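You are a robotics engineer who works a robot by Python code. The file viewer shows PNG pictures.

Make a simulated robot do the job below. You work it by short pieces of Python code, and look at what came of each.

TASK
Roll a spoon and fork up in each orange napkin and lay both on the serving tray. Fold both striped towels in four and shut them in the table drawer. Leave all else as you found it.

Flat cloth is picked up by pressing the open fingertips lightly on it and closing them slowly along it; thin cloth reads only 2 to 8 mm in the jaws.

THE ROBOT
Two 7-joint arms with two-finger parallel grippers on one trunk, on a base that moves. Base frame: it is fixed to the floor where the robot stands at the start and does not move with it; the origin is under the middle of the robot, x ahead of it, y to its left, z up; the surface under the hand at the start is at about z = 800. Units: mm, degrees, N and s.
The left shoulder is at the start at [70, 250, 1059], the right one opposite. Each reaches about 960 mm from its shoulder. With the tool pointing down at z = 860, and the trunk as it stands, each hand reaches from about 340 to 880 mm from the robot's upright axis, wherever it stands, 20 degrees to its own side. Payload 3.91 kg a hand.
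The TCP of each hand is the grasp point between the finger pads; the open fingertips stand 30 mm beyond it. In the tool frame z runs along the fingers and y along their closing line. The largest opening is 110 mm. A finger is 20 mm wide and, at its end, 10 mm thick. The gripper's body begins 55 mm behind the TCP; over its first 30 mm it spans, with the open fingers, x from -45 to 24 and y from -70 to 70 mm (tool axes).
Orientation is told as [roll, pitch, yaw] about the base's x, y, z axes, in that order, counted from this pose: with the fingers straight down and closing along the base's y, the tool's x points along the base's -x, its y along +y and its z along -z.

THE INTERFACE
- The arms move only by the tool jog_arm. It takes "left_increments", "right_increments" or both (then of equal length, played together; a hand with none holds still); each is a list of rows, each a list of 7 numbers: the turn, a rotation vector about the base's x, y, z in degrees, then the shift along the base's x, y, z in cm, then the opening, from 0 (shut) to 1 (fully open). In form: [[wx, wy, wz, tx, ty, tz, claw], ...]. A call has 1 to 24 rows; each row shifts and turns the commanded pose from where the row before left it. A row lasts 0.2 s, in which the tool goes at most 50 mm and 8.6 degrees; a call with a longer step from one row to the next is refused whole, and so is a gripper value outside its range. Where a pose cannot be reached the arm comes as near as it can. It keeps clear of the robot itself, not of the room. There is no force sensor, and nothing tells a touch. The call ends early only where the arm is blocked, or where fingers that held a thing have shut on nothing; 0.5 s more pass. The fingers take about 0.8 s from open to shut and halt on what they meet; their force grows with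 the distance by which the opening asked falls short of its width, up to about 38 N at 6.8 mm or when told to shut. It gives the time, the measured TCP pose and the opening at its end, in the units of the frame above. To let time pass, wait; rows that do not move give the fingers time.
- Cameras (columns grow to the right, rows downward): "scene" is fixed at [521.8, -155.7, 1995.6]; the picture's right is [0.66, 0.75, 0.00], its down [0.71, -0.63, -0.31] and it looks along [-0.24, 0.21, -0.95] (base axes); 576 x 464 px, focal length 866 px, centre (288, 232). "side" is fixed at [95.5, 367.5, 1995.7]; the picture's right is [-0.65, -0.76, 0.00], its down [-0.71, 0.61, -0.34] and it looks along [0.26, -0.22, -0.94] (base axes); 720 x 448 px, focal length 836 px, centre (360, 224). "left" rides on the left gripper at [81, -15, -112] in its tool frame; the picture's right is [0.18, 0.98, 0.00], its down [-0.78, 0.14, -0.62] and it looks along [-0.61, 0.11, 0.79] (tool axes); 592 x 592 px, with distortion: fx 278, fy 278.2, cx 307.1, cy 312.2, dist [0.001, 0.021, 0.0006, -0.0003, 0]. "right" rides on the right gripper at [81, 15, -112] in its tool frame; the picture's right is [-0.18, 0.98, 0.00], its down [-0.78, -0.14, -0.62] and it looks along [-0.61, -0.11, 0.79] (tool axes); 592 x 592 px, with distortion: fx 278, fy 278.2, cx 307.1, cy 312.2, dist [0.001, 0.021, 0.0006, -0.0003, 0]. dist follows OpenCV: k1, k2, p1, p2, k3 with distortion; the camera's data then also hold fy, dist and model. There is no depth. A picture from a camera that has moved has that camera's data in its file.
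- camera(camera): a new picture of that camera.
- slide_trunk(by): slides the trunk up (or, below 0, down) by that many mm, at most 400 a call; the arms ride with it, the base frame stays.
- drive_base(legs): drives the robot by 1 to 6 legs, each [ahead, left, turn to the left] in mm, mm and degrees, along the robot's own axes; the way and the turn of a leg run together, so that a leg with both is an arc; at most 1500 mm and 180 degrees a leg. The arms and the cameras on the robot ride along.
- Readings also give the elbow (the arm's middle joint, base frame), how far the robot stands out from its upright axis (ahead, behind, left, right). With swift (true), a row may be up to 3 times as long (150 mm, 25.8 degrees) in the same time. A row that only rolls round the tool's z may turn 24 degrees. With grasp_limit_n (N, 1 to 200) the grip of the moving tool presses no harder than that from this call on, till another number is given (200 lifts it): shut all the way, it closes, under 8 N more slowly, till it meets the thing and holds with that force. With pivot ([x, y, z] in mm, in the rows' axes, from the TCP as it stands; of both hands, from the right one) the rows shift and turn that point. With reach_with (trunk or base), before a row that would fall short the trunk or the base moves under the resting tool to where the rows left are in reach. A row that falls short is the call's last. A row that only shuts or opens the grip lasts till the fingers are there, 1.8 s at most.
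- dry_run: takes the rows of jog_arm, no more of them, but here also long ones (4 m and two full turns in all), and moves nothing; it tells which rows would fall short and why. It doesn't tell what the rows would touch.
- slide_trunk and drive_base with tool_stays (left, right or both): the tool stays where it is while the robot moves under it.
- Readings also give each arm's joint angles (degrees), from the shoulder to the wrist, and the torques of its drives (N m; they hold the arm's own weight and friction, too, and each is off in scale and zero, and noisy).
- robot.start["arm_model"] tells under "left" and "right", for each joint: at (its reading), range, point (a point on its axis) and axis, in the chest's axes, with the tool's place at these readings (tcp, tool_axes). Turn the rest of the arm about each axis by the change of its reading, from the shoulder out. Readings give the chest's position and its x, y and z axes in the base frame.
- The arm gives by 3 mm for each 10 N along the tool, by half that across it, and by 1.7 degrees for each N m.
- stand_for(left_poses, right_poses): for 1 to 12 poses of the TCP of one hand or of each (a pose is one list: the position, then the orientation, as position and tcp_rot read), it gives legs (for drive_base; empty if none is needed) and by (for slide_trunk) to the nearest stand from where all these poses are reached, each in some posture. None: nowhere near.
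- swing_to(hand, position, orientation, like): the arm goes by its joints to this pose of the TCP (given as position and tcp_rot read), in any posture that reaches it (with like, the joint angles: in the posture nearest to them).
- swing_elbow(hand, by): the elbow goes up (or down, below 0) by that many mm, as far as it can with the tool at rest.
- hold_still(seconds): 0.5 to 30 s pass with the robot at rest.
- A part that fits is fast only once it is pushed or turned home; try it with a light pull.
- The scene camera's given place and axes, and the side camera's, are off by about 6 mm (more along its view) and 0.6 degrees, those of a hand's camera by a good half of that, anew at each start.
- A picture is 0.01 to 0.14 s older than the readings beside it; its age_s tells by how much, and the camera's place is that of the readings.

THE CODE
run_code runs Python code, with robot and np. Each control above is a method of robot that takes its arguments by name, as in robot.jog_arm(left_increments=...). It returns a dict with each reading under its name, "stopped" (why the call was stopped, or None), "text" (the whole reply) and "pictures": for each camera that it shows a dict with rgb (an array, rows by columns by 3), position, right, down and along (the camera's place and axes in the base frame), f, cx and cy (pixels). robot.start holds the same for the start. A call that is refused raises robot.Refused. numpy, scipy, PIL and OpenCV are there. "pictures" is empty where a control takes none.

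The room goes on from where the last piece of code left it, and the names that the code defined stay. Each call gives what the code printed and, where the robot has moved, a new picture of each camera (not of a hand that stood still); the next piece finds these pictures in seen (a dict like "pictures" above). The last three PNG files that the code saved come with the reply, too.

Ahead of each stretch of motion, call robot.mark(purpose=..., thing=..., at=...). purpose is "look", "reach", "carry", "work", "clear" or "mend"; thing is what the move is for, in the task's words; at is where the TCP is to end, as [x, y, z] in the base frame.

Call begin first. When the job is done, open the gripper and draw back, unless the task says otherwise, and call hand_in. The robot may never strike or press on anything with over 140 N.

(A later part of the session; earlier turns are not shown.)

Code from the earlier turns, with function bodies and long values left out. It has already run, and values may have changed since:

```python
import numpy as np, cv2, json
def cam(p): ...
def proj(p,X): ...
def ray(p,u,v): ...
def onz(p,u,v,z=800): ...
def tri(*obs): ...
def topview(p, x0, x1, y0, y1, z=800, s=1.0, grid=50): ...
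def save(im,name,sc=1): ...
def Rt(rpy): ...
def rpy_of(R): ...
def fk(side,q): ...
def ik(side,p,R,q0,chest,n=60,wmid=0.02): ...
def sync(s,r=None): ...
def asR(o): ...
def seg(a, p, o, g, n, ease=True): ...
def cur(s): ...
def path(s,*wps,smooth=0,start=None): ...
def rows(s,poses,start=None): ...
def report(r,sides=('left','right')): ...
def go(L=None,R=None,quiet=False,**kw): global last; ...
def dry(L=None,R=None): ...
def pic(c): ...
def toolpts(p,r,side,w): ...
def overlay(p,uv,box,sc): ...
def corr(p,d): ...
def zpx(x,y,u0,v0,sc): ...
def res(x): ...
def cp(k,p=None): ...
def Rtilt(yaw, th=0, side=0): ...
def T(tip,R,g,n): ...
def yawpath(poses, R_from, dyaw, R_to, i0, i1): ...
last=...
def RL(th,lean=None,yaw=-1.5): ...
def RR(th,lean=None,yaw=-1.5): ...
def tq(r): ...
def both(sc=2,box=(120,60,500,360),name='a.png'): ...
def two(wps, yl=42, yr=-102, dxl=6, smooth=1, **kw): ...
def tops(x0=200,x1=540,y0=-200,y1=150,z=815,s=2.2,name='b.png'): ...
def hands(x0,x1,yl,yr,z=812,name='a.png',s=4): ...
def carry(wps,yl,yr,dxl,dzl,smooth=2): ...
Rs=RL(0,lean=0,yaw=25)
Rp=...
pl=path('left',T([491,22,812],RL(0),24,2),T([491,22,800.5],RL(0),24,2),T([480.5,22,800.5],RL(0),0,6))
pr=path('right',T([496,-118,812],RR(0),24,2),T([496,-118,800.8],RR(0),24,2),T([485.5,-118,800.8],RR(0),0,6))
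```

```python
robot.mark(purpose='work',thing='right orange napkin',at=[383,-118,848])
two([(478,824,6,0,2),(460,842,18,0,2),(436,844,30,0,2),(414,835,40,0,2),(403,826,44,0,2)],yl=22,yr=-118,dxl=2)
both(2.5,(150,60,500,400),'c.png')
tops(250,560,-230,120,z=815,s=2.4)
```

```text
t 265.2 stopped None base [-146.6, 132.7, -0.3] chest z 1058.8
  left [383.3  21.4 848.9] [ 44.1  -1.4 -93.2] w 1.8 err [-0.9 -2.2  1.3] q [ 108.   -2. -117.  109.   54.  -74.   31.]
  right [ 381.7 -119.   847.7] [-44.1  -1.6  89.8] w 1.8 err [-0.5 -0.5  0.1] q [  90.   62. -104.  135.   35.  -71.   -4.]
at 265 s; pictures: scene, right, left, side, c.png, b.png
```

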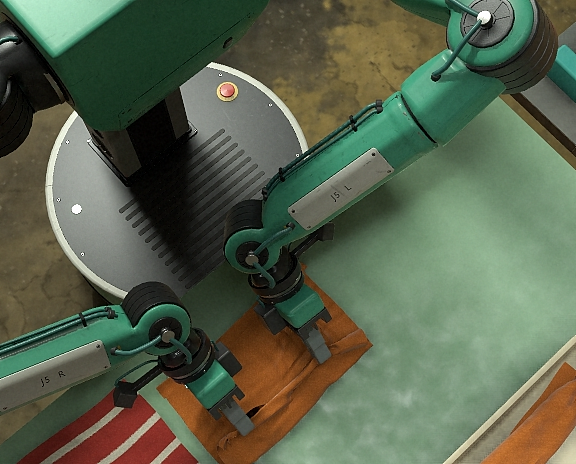

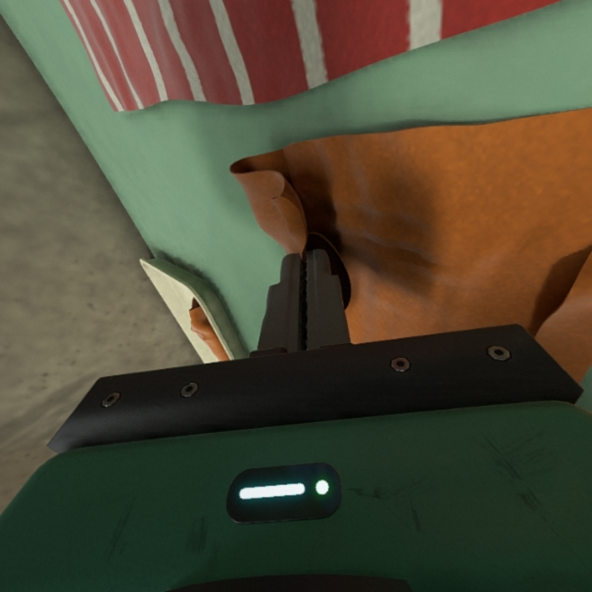

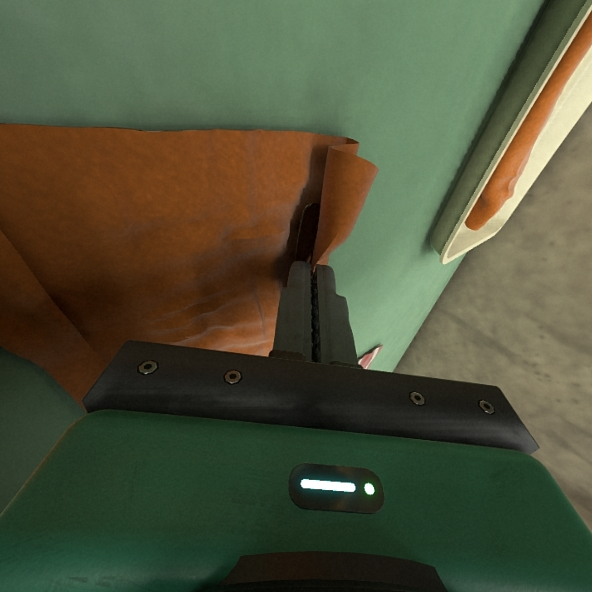

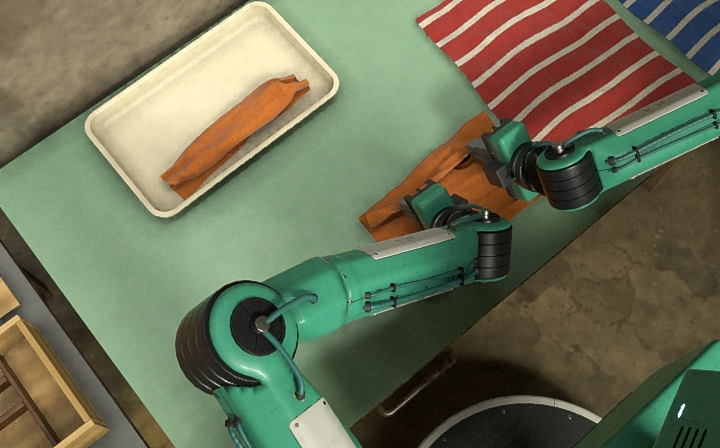

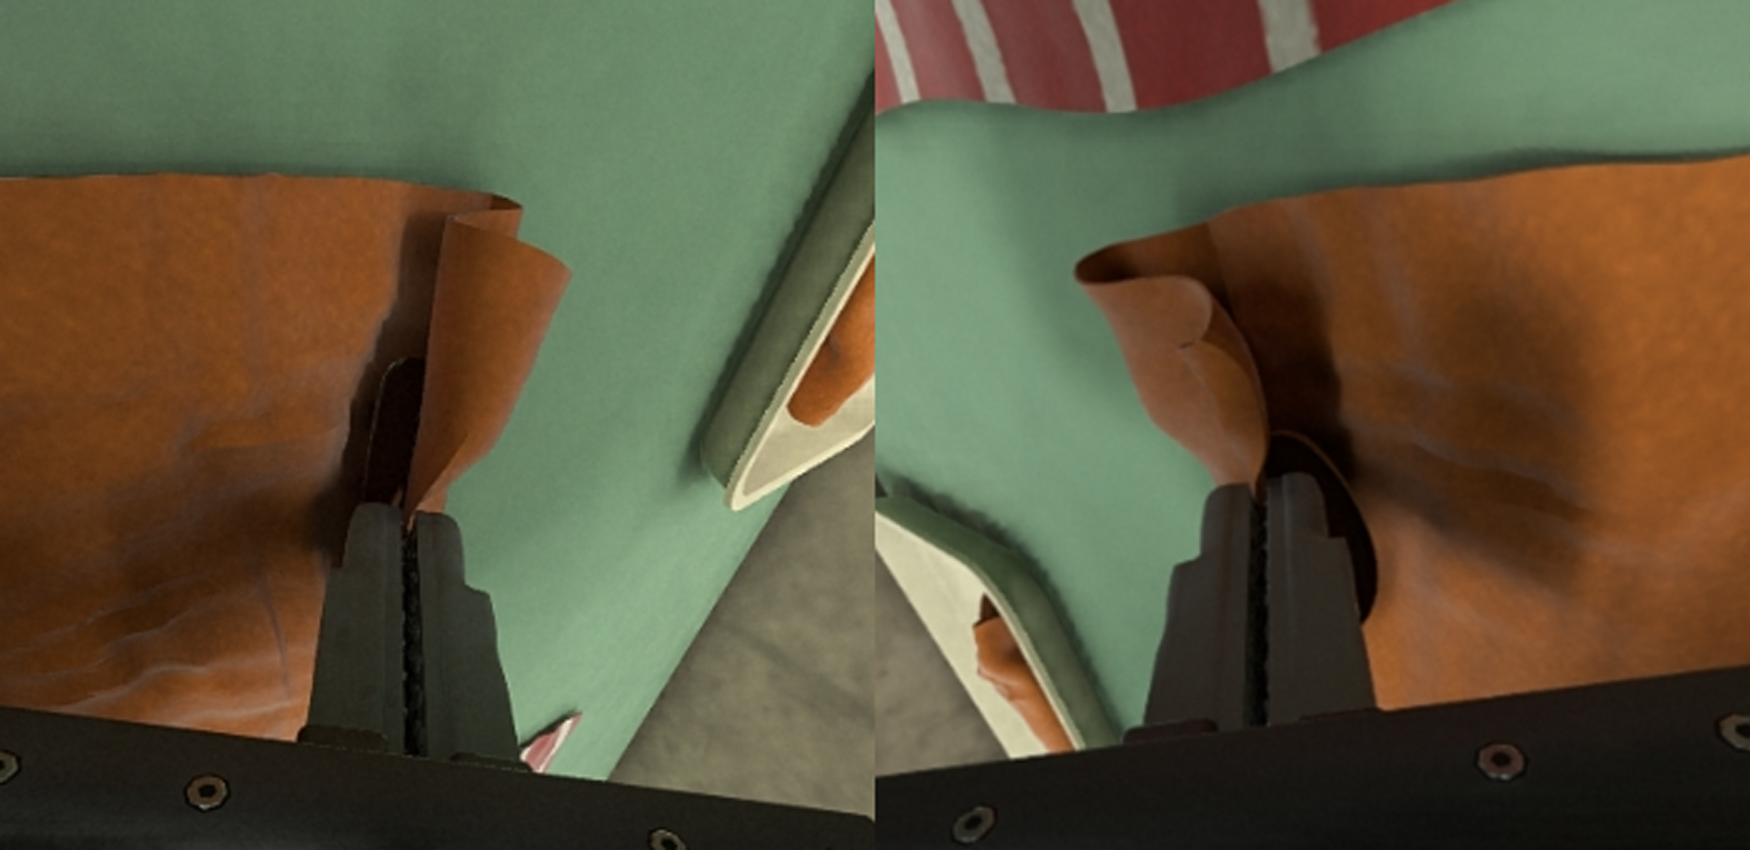

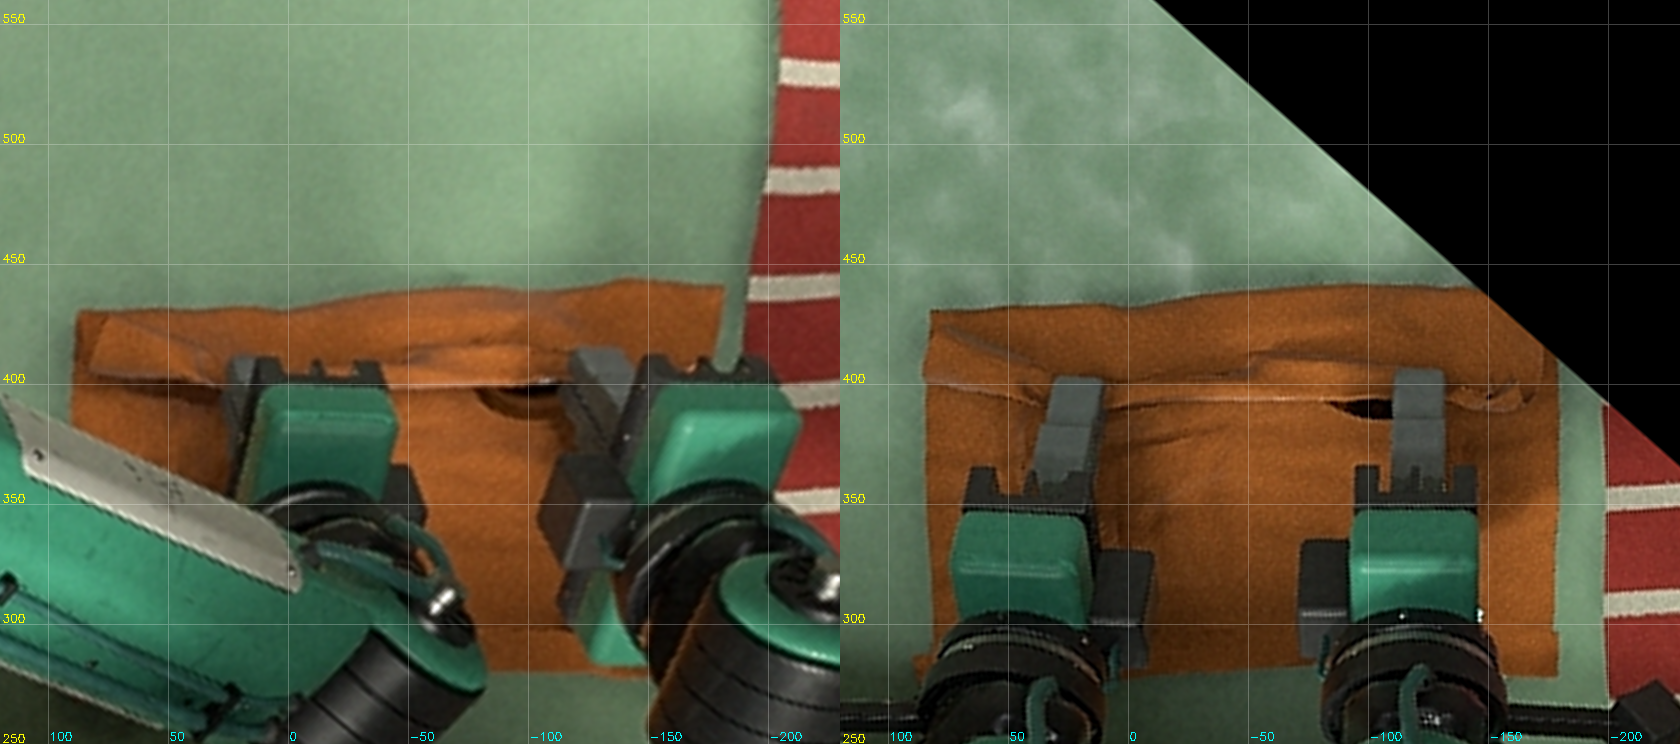

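```python
two([(388,829,44,0,2),(372,819,44,0,3)],yl=22,yr=-118,dxl=3)
both(2.5,(150,60,500,400),'c.png')
tops(250,560,-230,120,z=815,s=2.4)
```

```text
t 266.7 stopped None base [-146.7, 132.7, -0.3] chest z 1059.5
  left [354.4  22.  841.5] [ 44.   -1.5 -93.1] w 1.8 err [ 0.2 -1.6  0.9] q [ 107.   -3. -116.  112.   54.  -77.   34.]
  right [ 351.1 -118.3  841.2] [-44.   -1.5  89.8] w 1.8 err [-0.1  0.2  0.6] q [  88.   64. -105.  140.   32.  -73.   -1.]
at 267 s; pictures: scene, right, left, side, c.png, b.png
```

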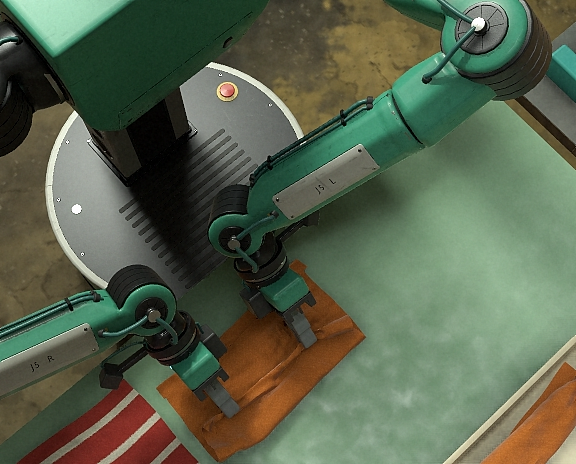

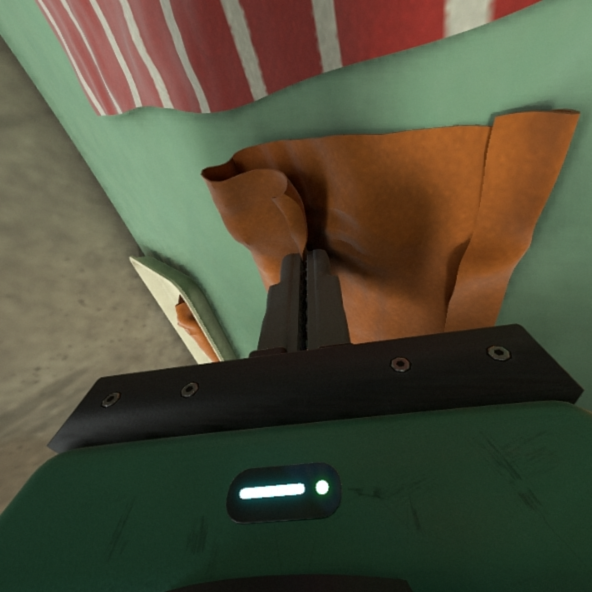

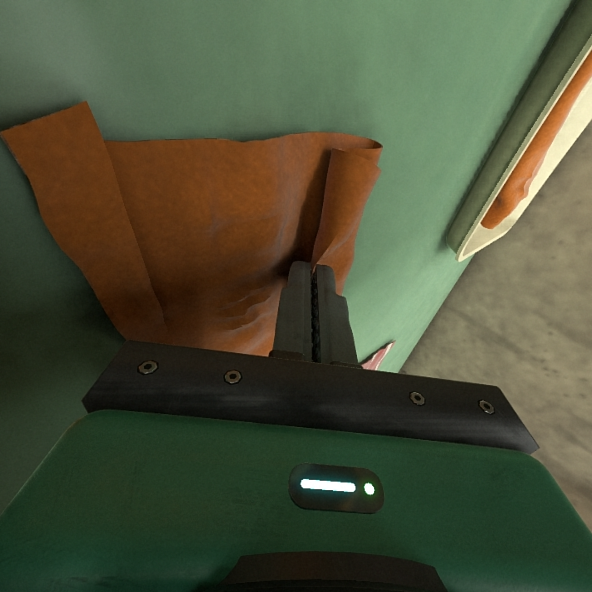

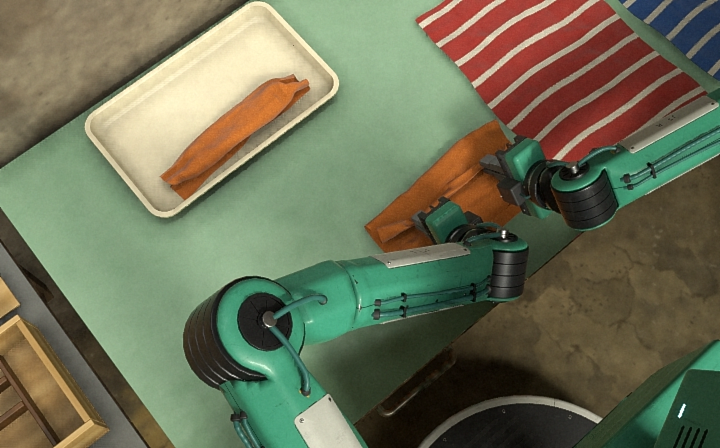

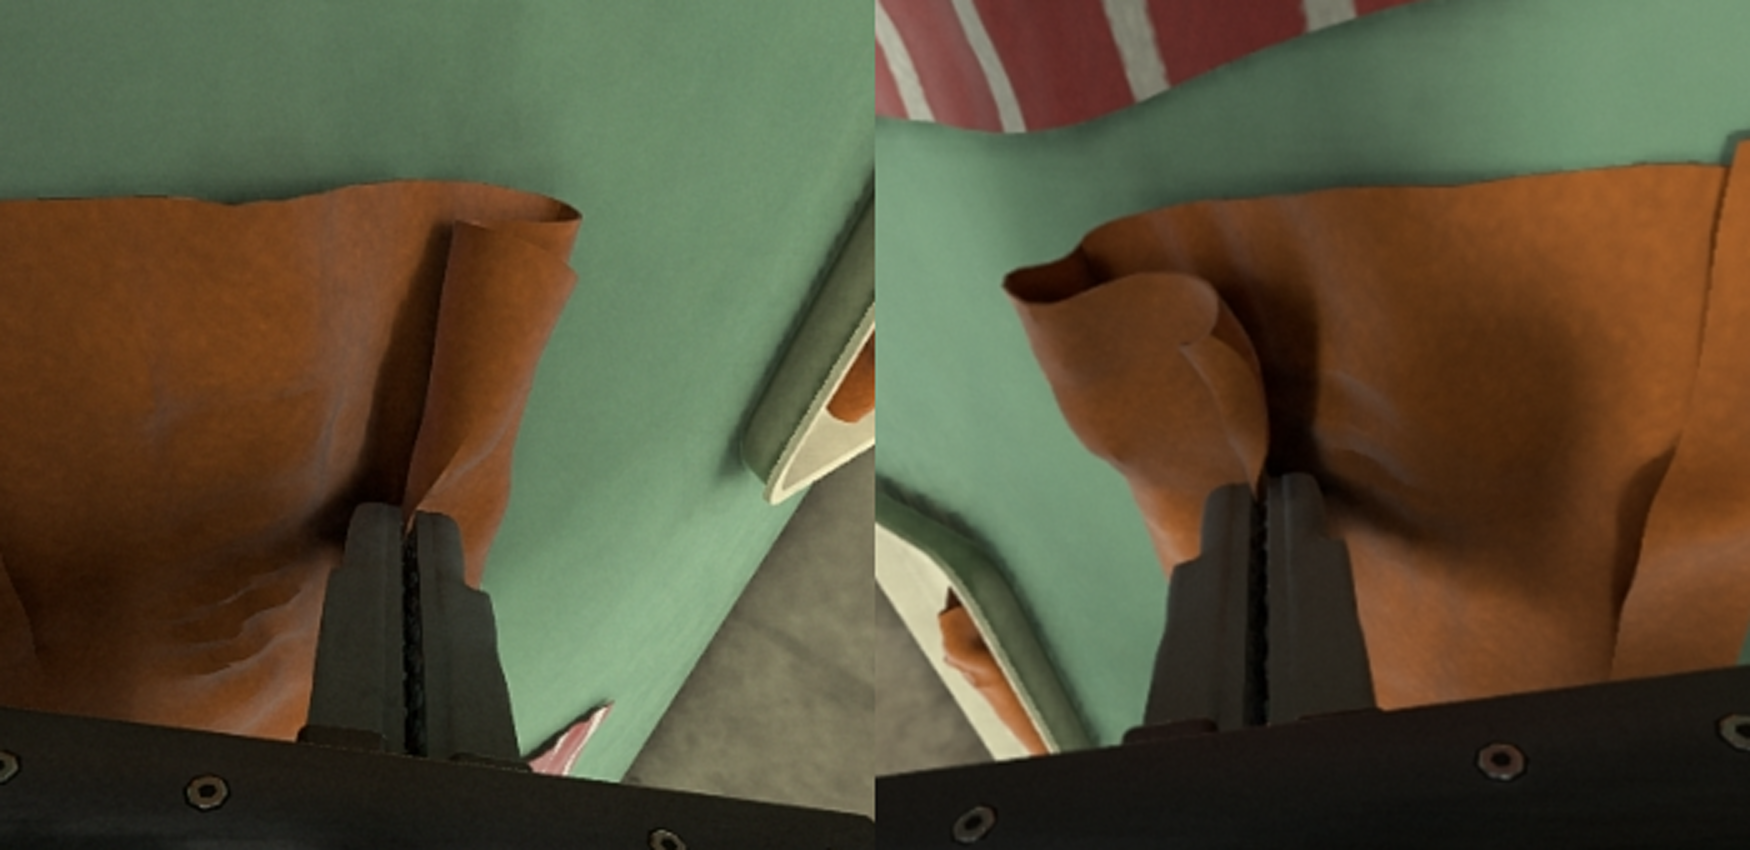

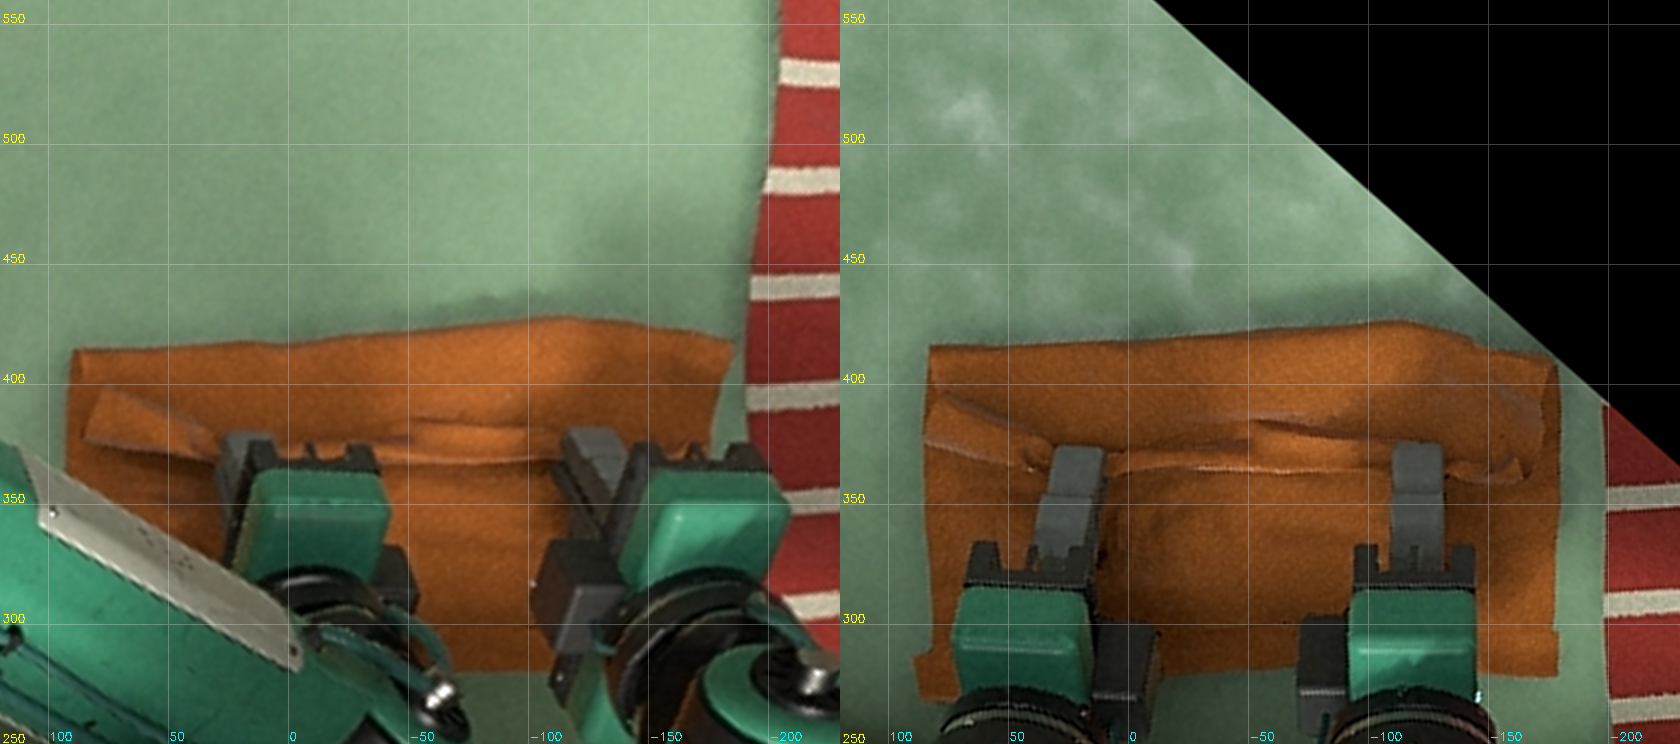

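```python
robot.mark(purpose='reach',thing='right orange napkin',at=[287,-118,850])
two([(374,820,44,14,2),(352,840,44,16,3)],yl=22,yr=-118,dxl=3,smooth=0,quiet=True)
two([(315,846,22,18,4),(286,826,0,18,4)],yl=22,yr=-118,dxl=-4)
hands(240,440,22,-118,z=806)
tops(250,560,-230,120,z=812,s=2.4)
```

```text
t 270.4 stopped None base [-146.7, 132.7, -0.3] chest z 1059.0
  left [281.3  21.3 856.8] [  0.   -2.  -91.5] w 17.1 err [-0.7 -1.7  0.8] q [ 100.    4. -101.  105.   97.  -75.    8.]
  right [ 285.8 -119.4  857.1] [ 0.1 -2.  88.6] w 18.0 err [-0.2 -0.4  1.1] q [  98.   61. -101.  130.   91.  -82.  -20.]
at 270 s; pictures: scene, right, left, side, a.png, b.png
```

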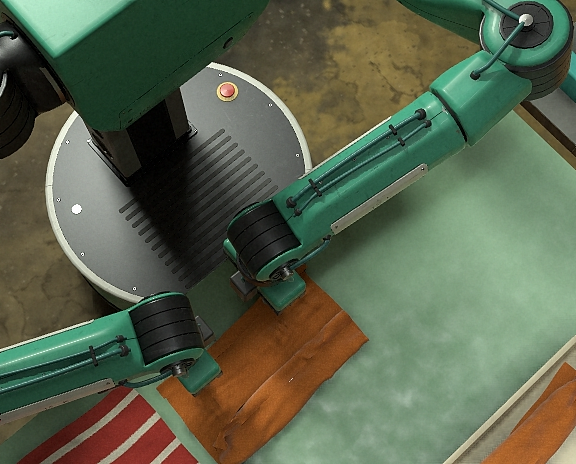

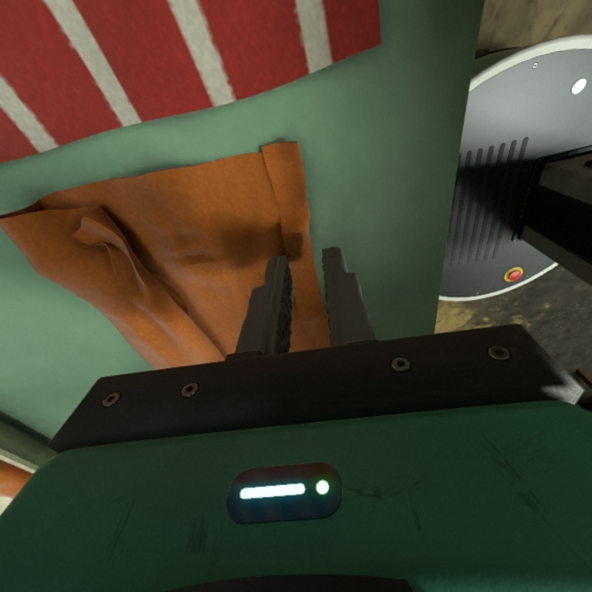

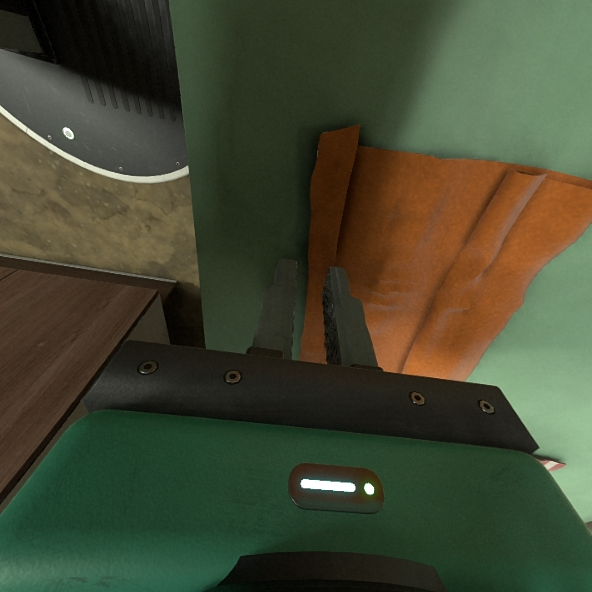

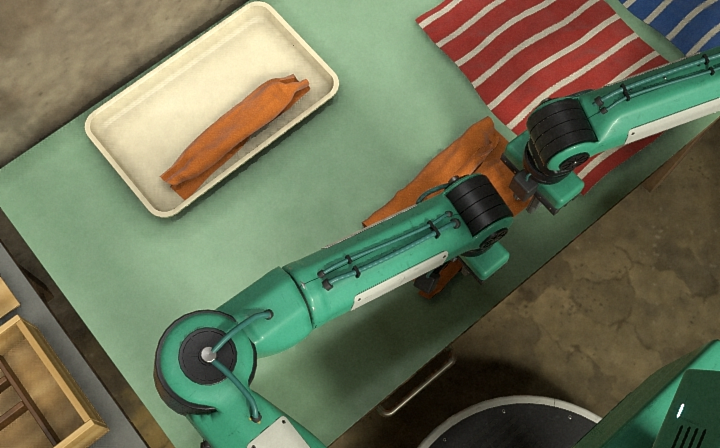

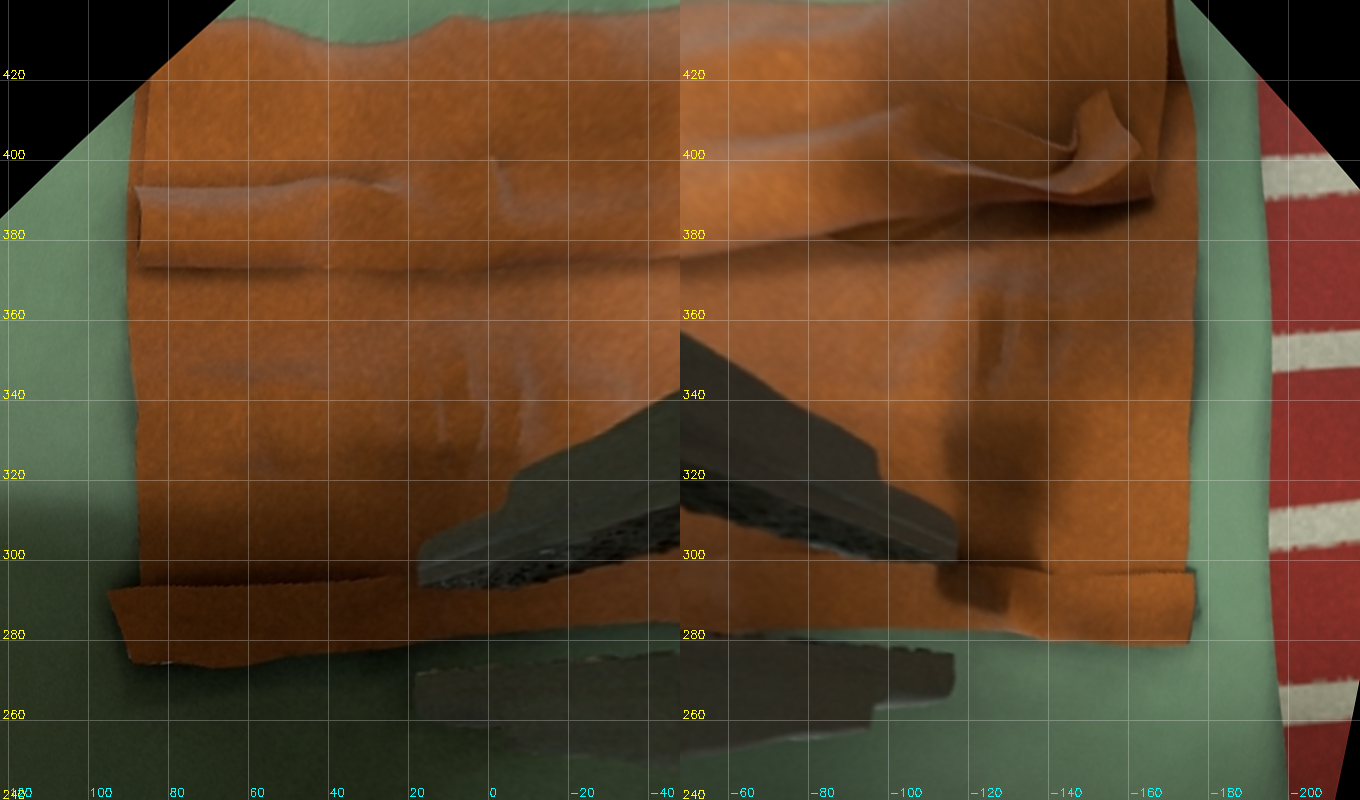

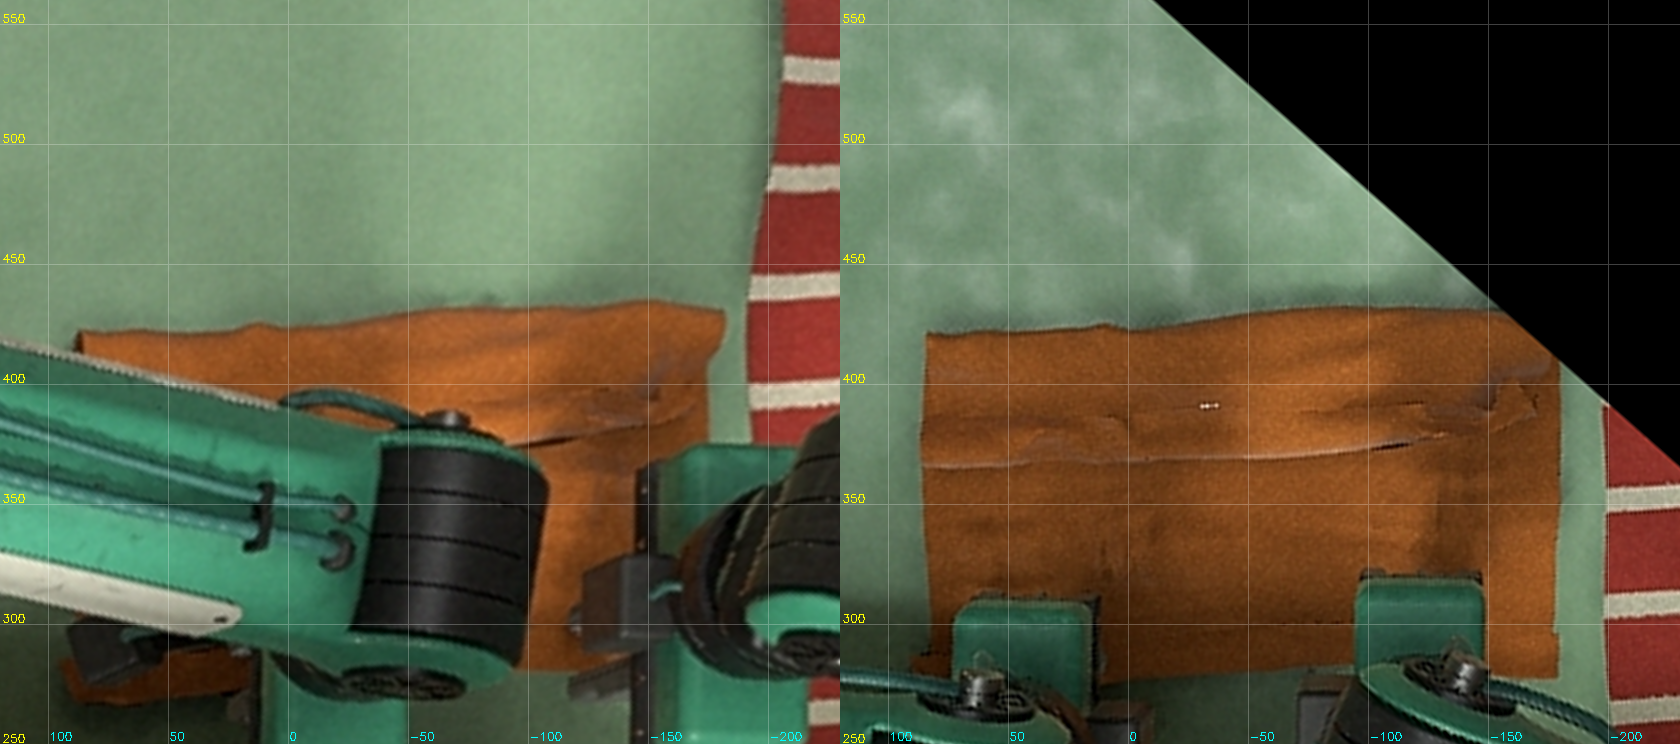

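```python
pl=path('left',T([287,22,809],RL(0),20,2),T([287,22,800.5],RL(0),20,2),T([295,22,800.5],RL(0),0,5))
pr=path('right',T([290.5,-118,809],RR(0),20,2),T([290.5,-118,801],RR(0),20,2),T([298.5,-118,801],RR(0),0,5))
go(L=pl,R=pr)
if min(last['left_gripper_width'],last['right_gripper_width'])>1.0:
    robot.mark(purpose='work',thing='right orange napkin',at=[465,-118,845])
    two([(312,842,0,0,2),(345,872,0,0,2),(390,878,0,0,2),(432,858,0,0,2),(458,834,0,0,2),(468,817,0,0,2)],yl=22,yr=-118,dxl=-1)
both(2.5,(100,60,500,400),'c.png')
tops(250,560,-230,120,z=815,s=2.4)
```

```text
t 272.6 stopped None base [-146.7, 132.7, -0.3] chest z 1059.1
  left [294.3  20.9 832.4] [  0.1  -2.1 -91.6] w 2.1 err [-0.7 -2.1  1.9] q [  98.    4. -103.  103.   95.  -74.    6.]
  right [ 297.7 -118.6  833.5] [ 0.1 -1.9 88.7] w 2.1 err [-0.8  0.4  2.5] q [  95.   60. -102.  128.   88.  -80.  -21.]
t 275.5 stopped None base [-146.7, 132.7, -0.3] chest z 1057.8
  left [465.7  21.2 847.3] [  0.1  -2.1 -91.6] w 2.1 err [-1.3 -1.8  0.3] q [  96.    1. -101.   73.   99.  -79.  -21.]
  right [ 467.3 -118.7  847.3] [ 0.  -1.9 88.7] w 2.1 err [-0.7  0.3  0.3] q [  95.   46. -100.   97.   94.  -82.  -39.]
at 276 s; pictures: scene, right, left, side, c.png, b.png
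```

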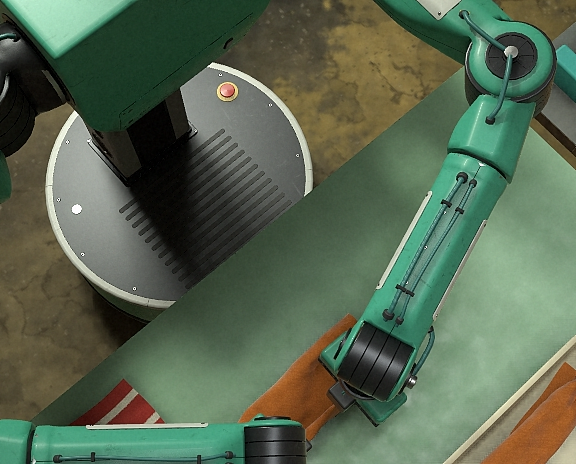

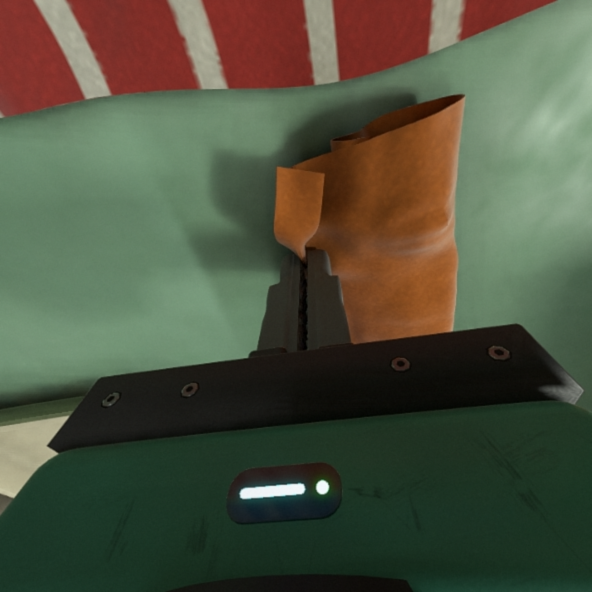

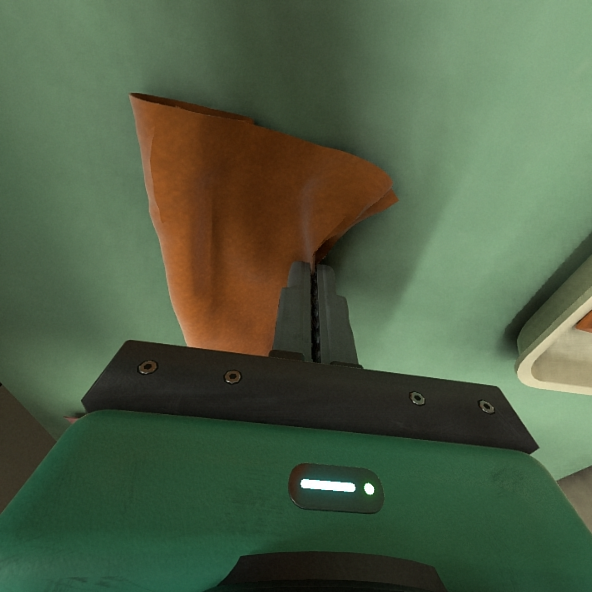

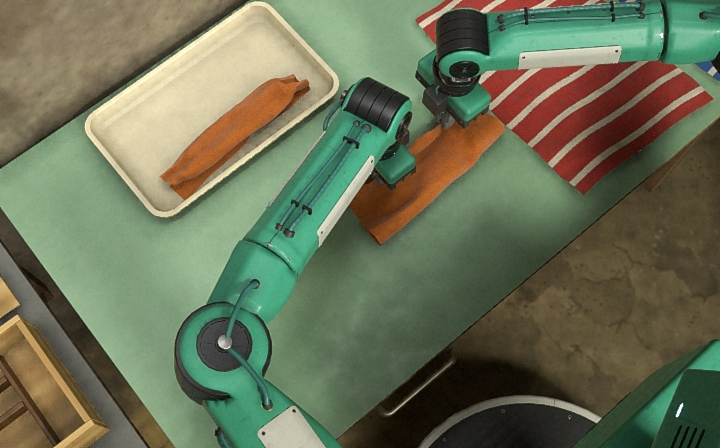

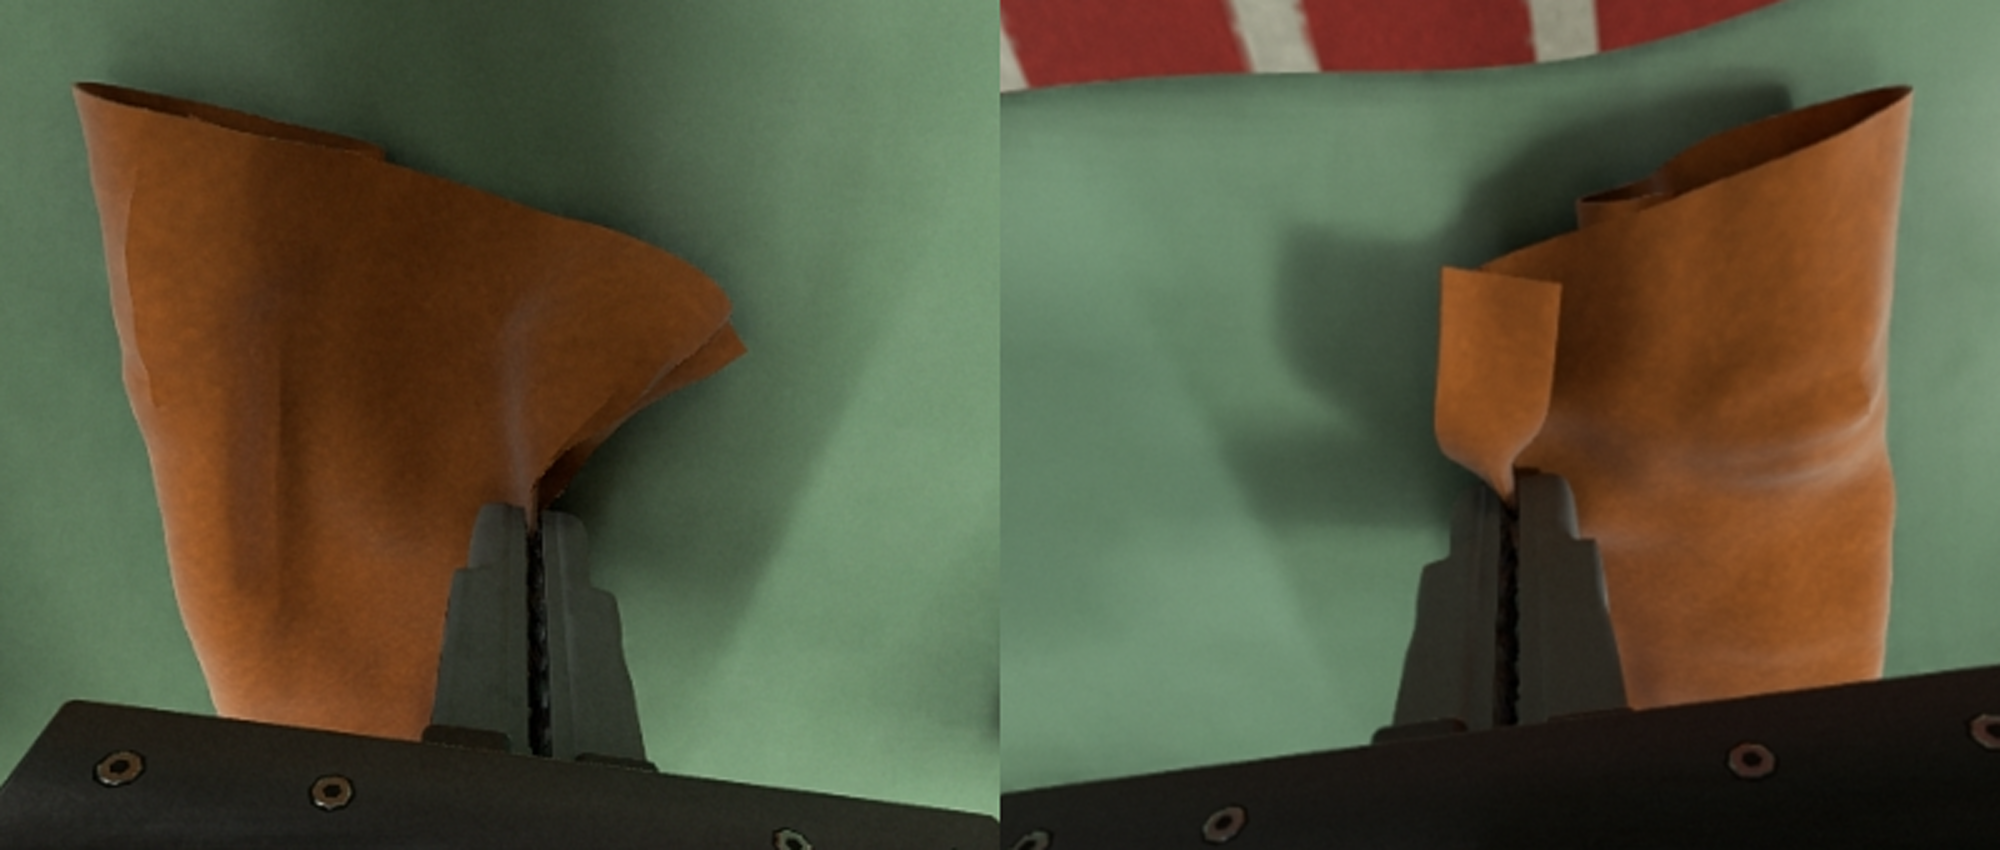

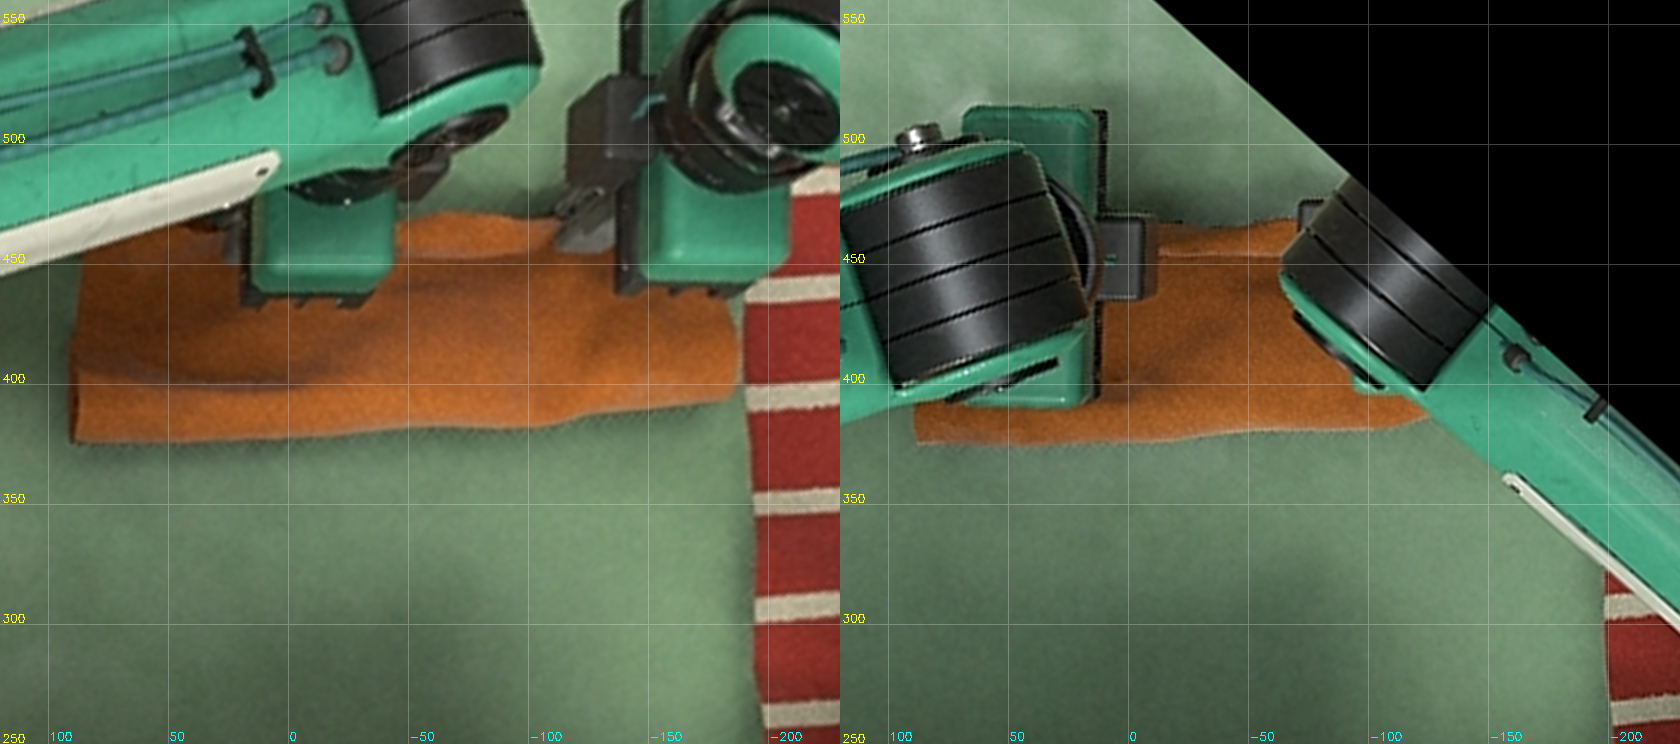

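```python
two([(488,810,0,0,3),(489,809,0,16,2),(512,811,0,18,2)],yl=22,yr=-118,dxl=-3,smooth=0,quiet=True)
robot.mark(purpose='reach',thing='right napkin roll',at=[420,-165,880])
pl=path('left',T([508,30,850],RL(0),30,2),T([418,76,858],RL(0),60,5),smooth=1)
pr=path('right',T([510,-126,850],RR(0),30,2),T([420,-166,858],RR(0),60,5),smooth=1)
go(L=pl,R=pr)
hands(340,540,70,-160,z=810)
tops(300,560,-230,120,z=812,s=2.4)
```

```text
t 284.4 stopped None base [-146.7, 132.7, -0.3] chest z 1057.5
  left [418.   75.7 889. ] [  0.2  -1.9 -91.4] w 60.0 err [-0.  -1.3  1. ] q [ 101.   11. -100.   90.  101.  -80.  -14.]
  right [ 419.6 -167.5  888.3] [-0.4 -2.  88.3] w 60.3 err [-0.4 -0.5  0.3] q [ 99.  56. -98. 106.  96. -86. -39.]
at 284 s; pictures: scene, right, left, side, a.png, b.png
```

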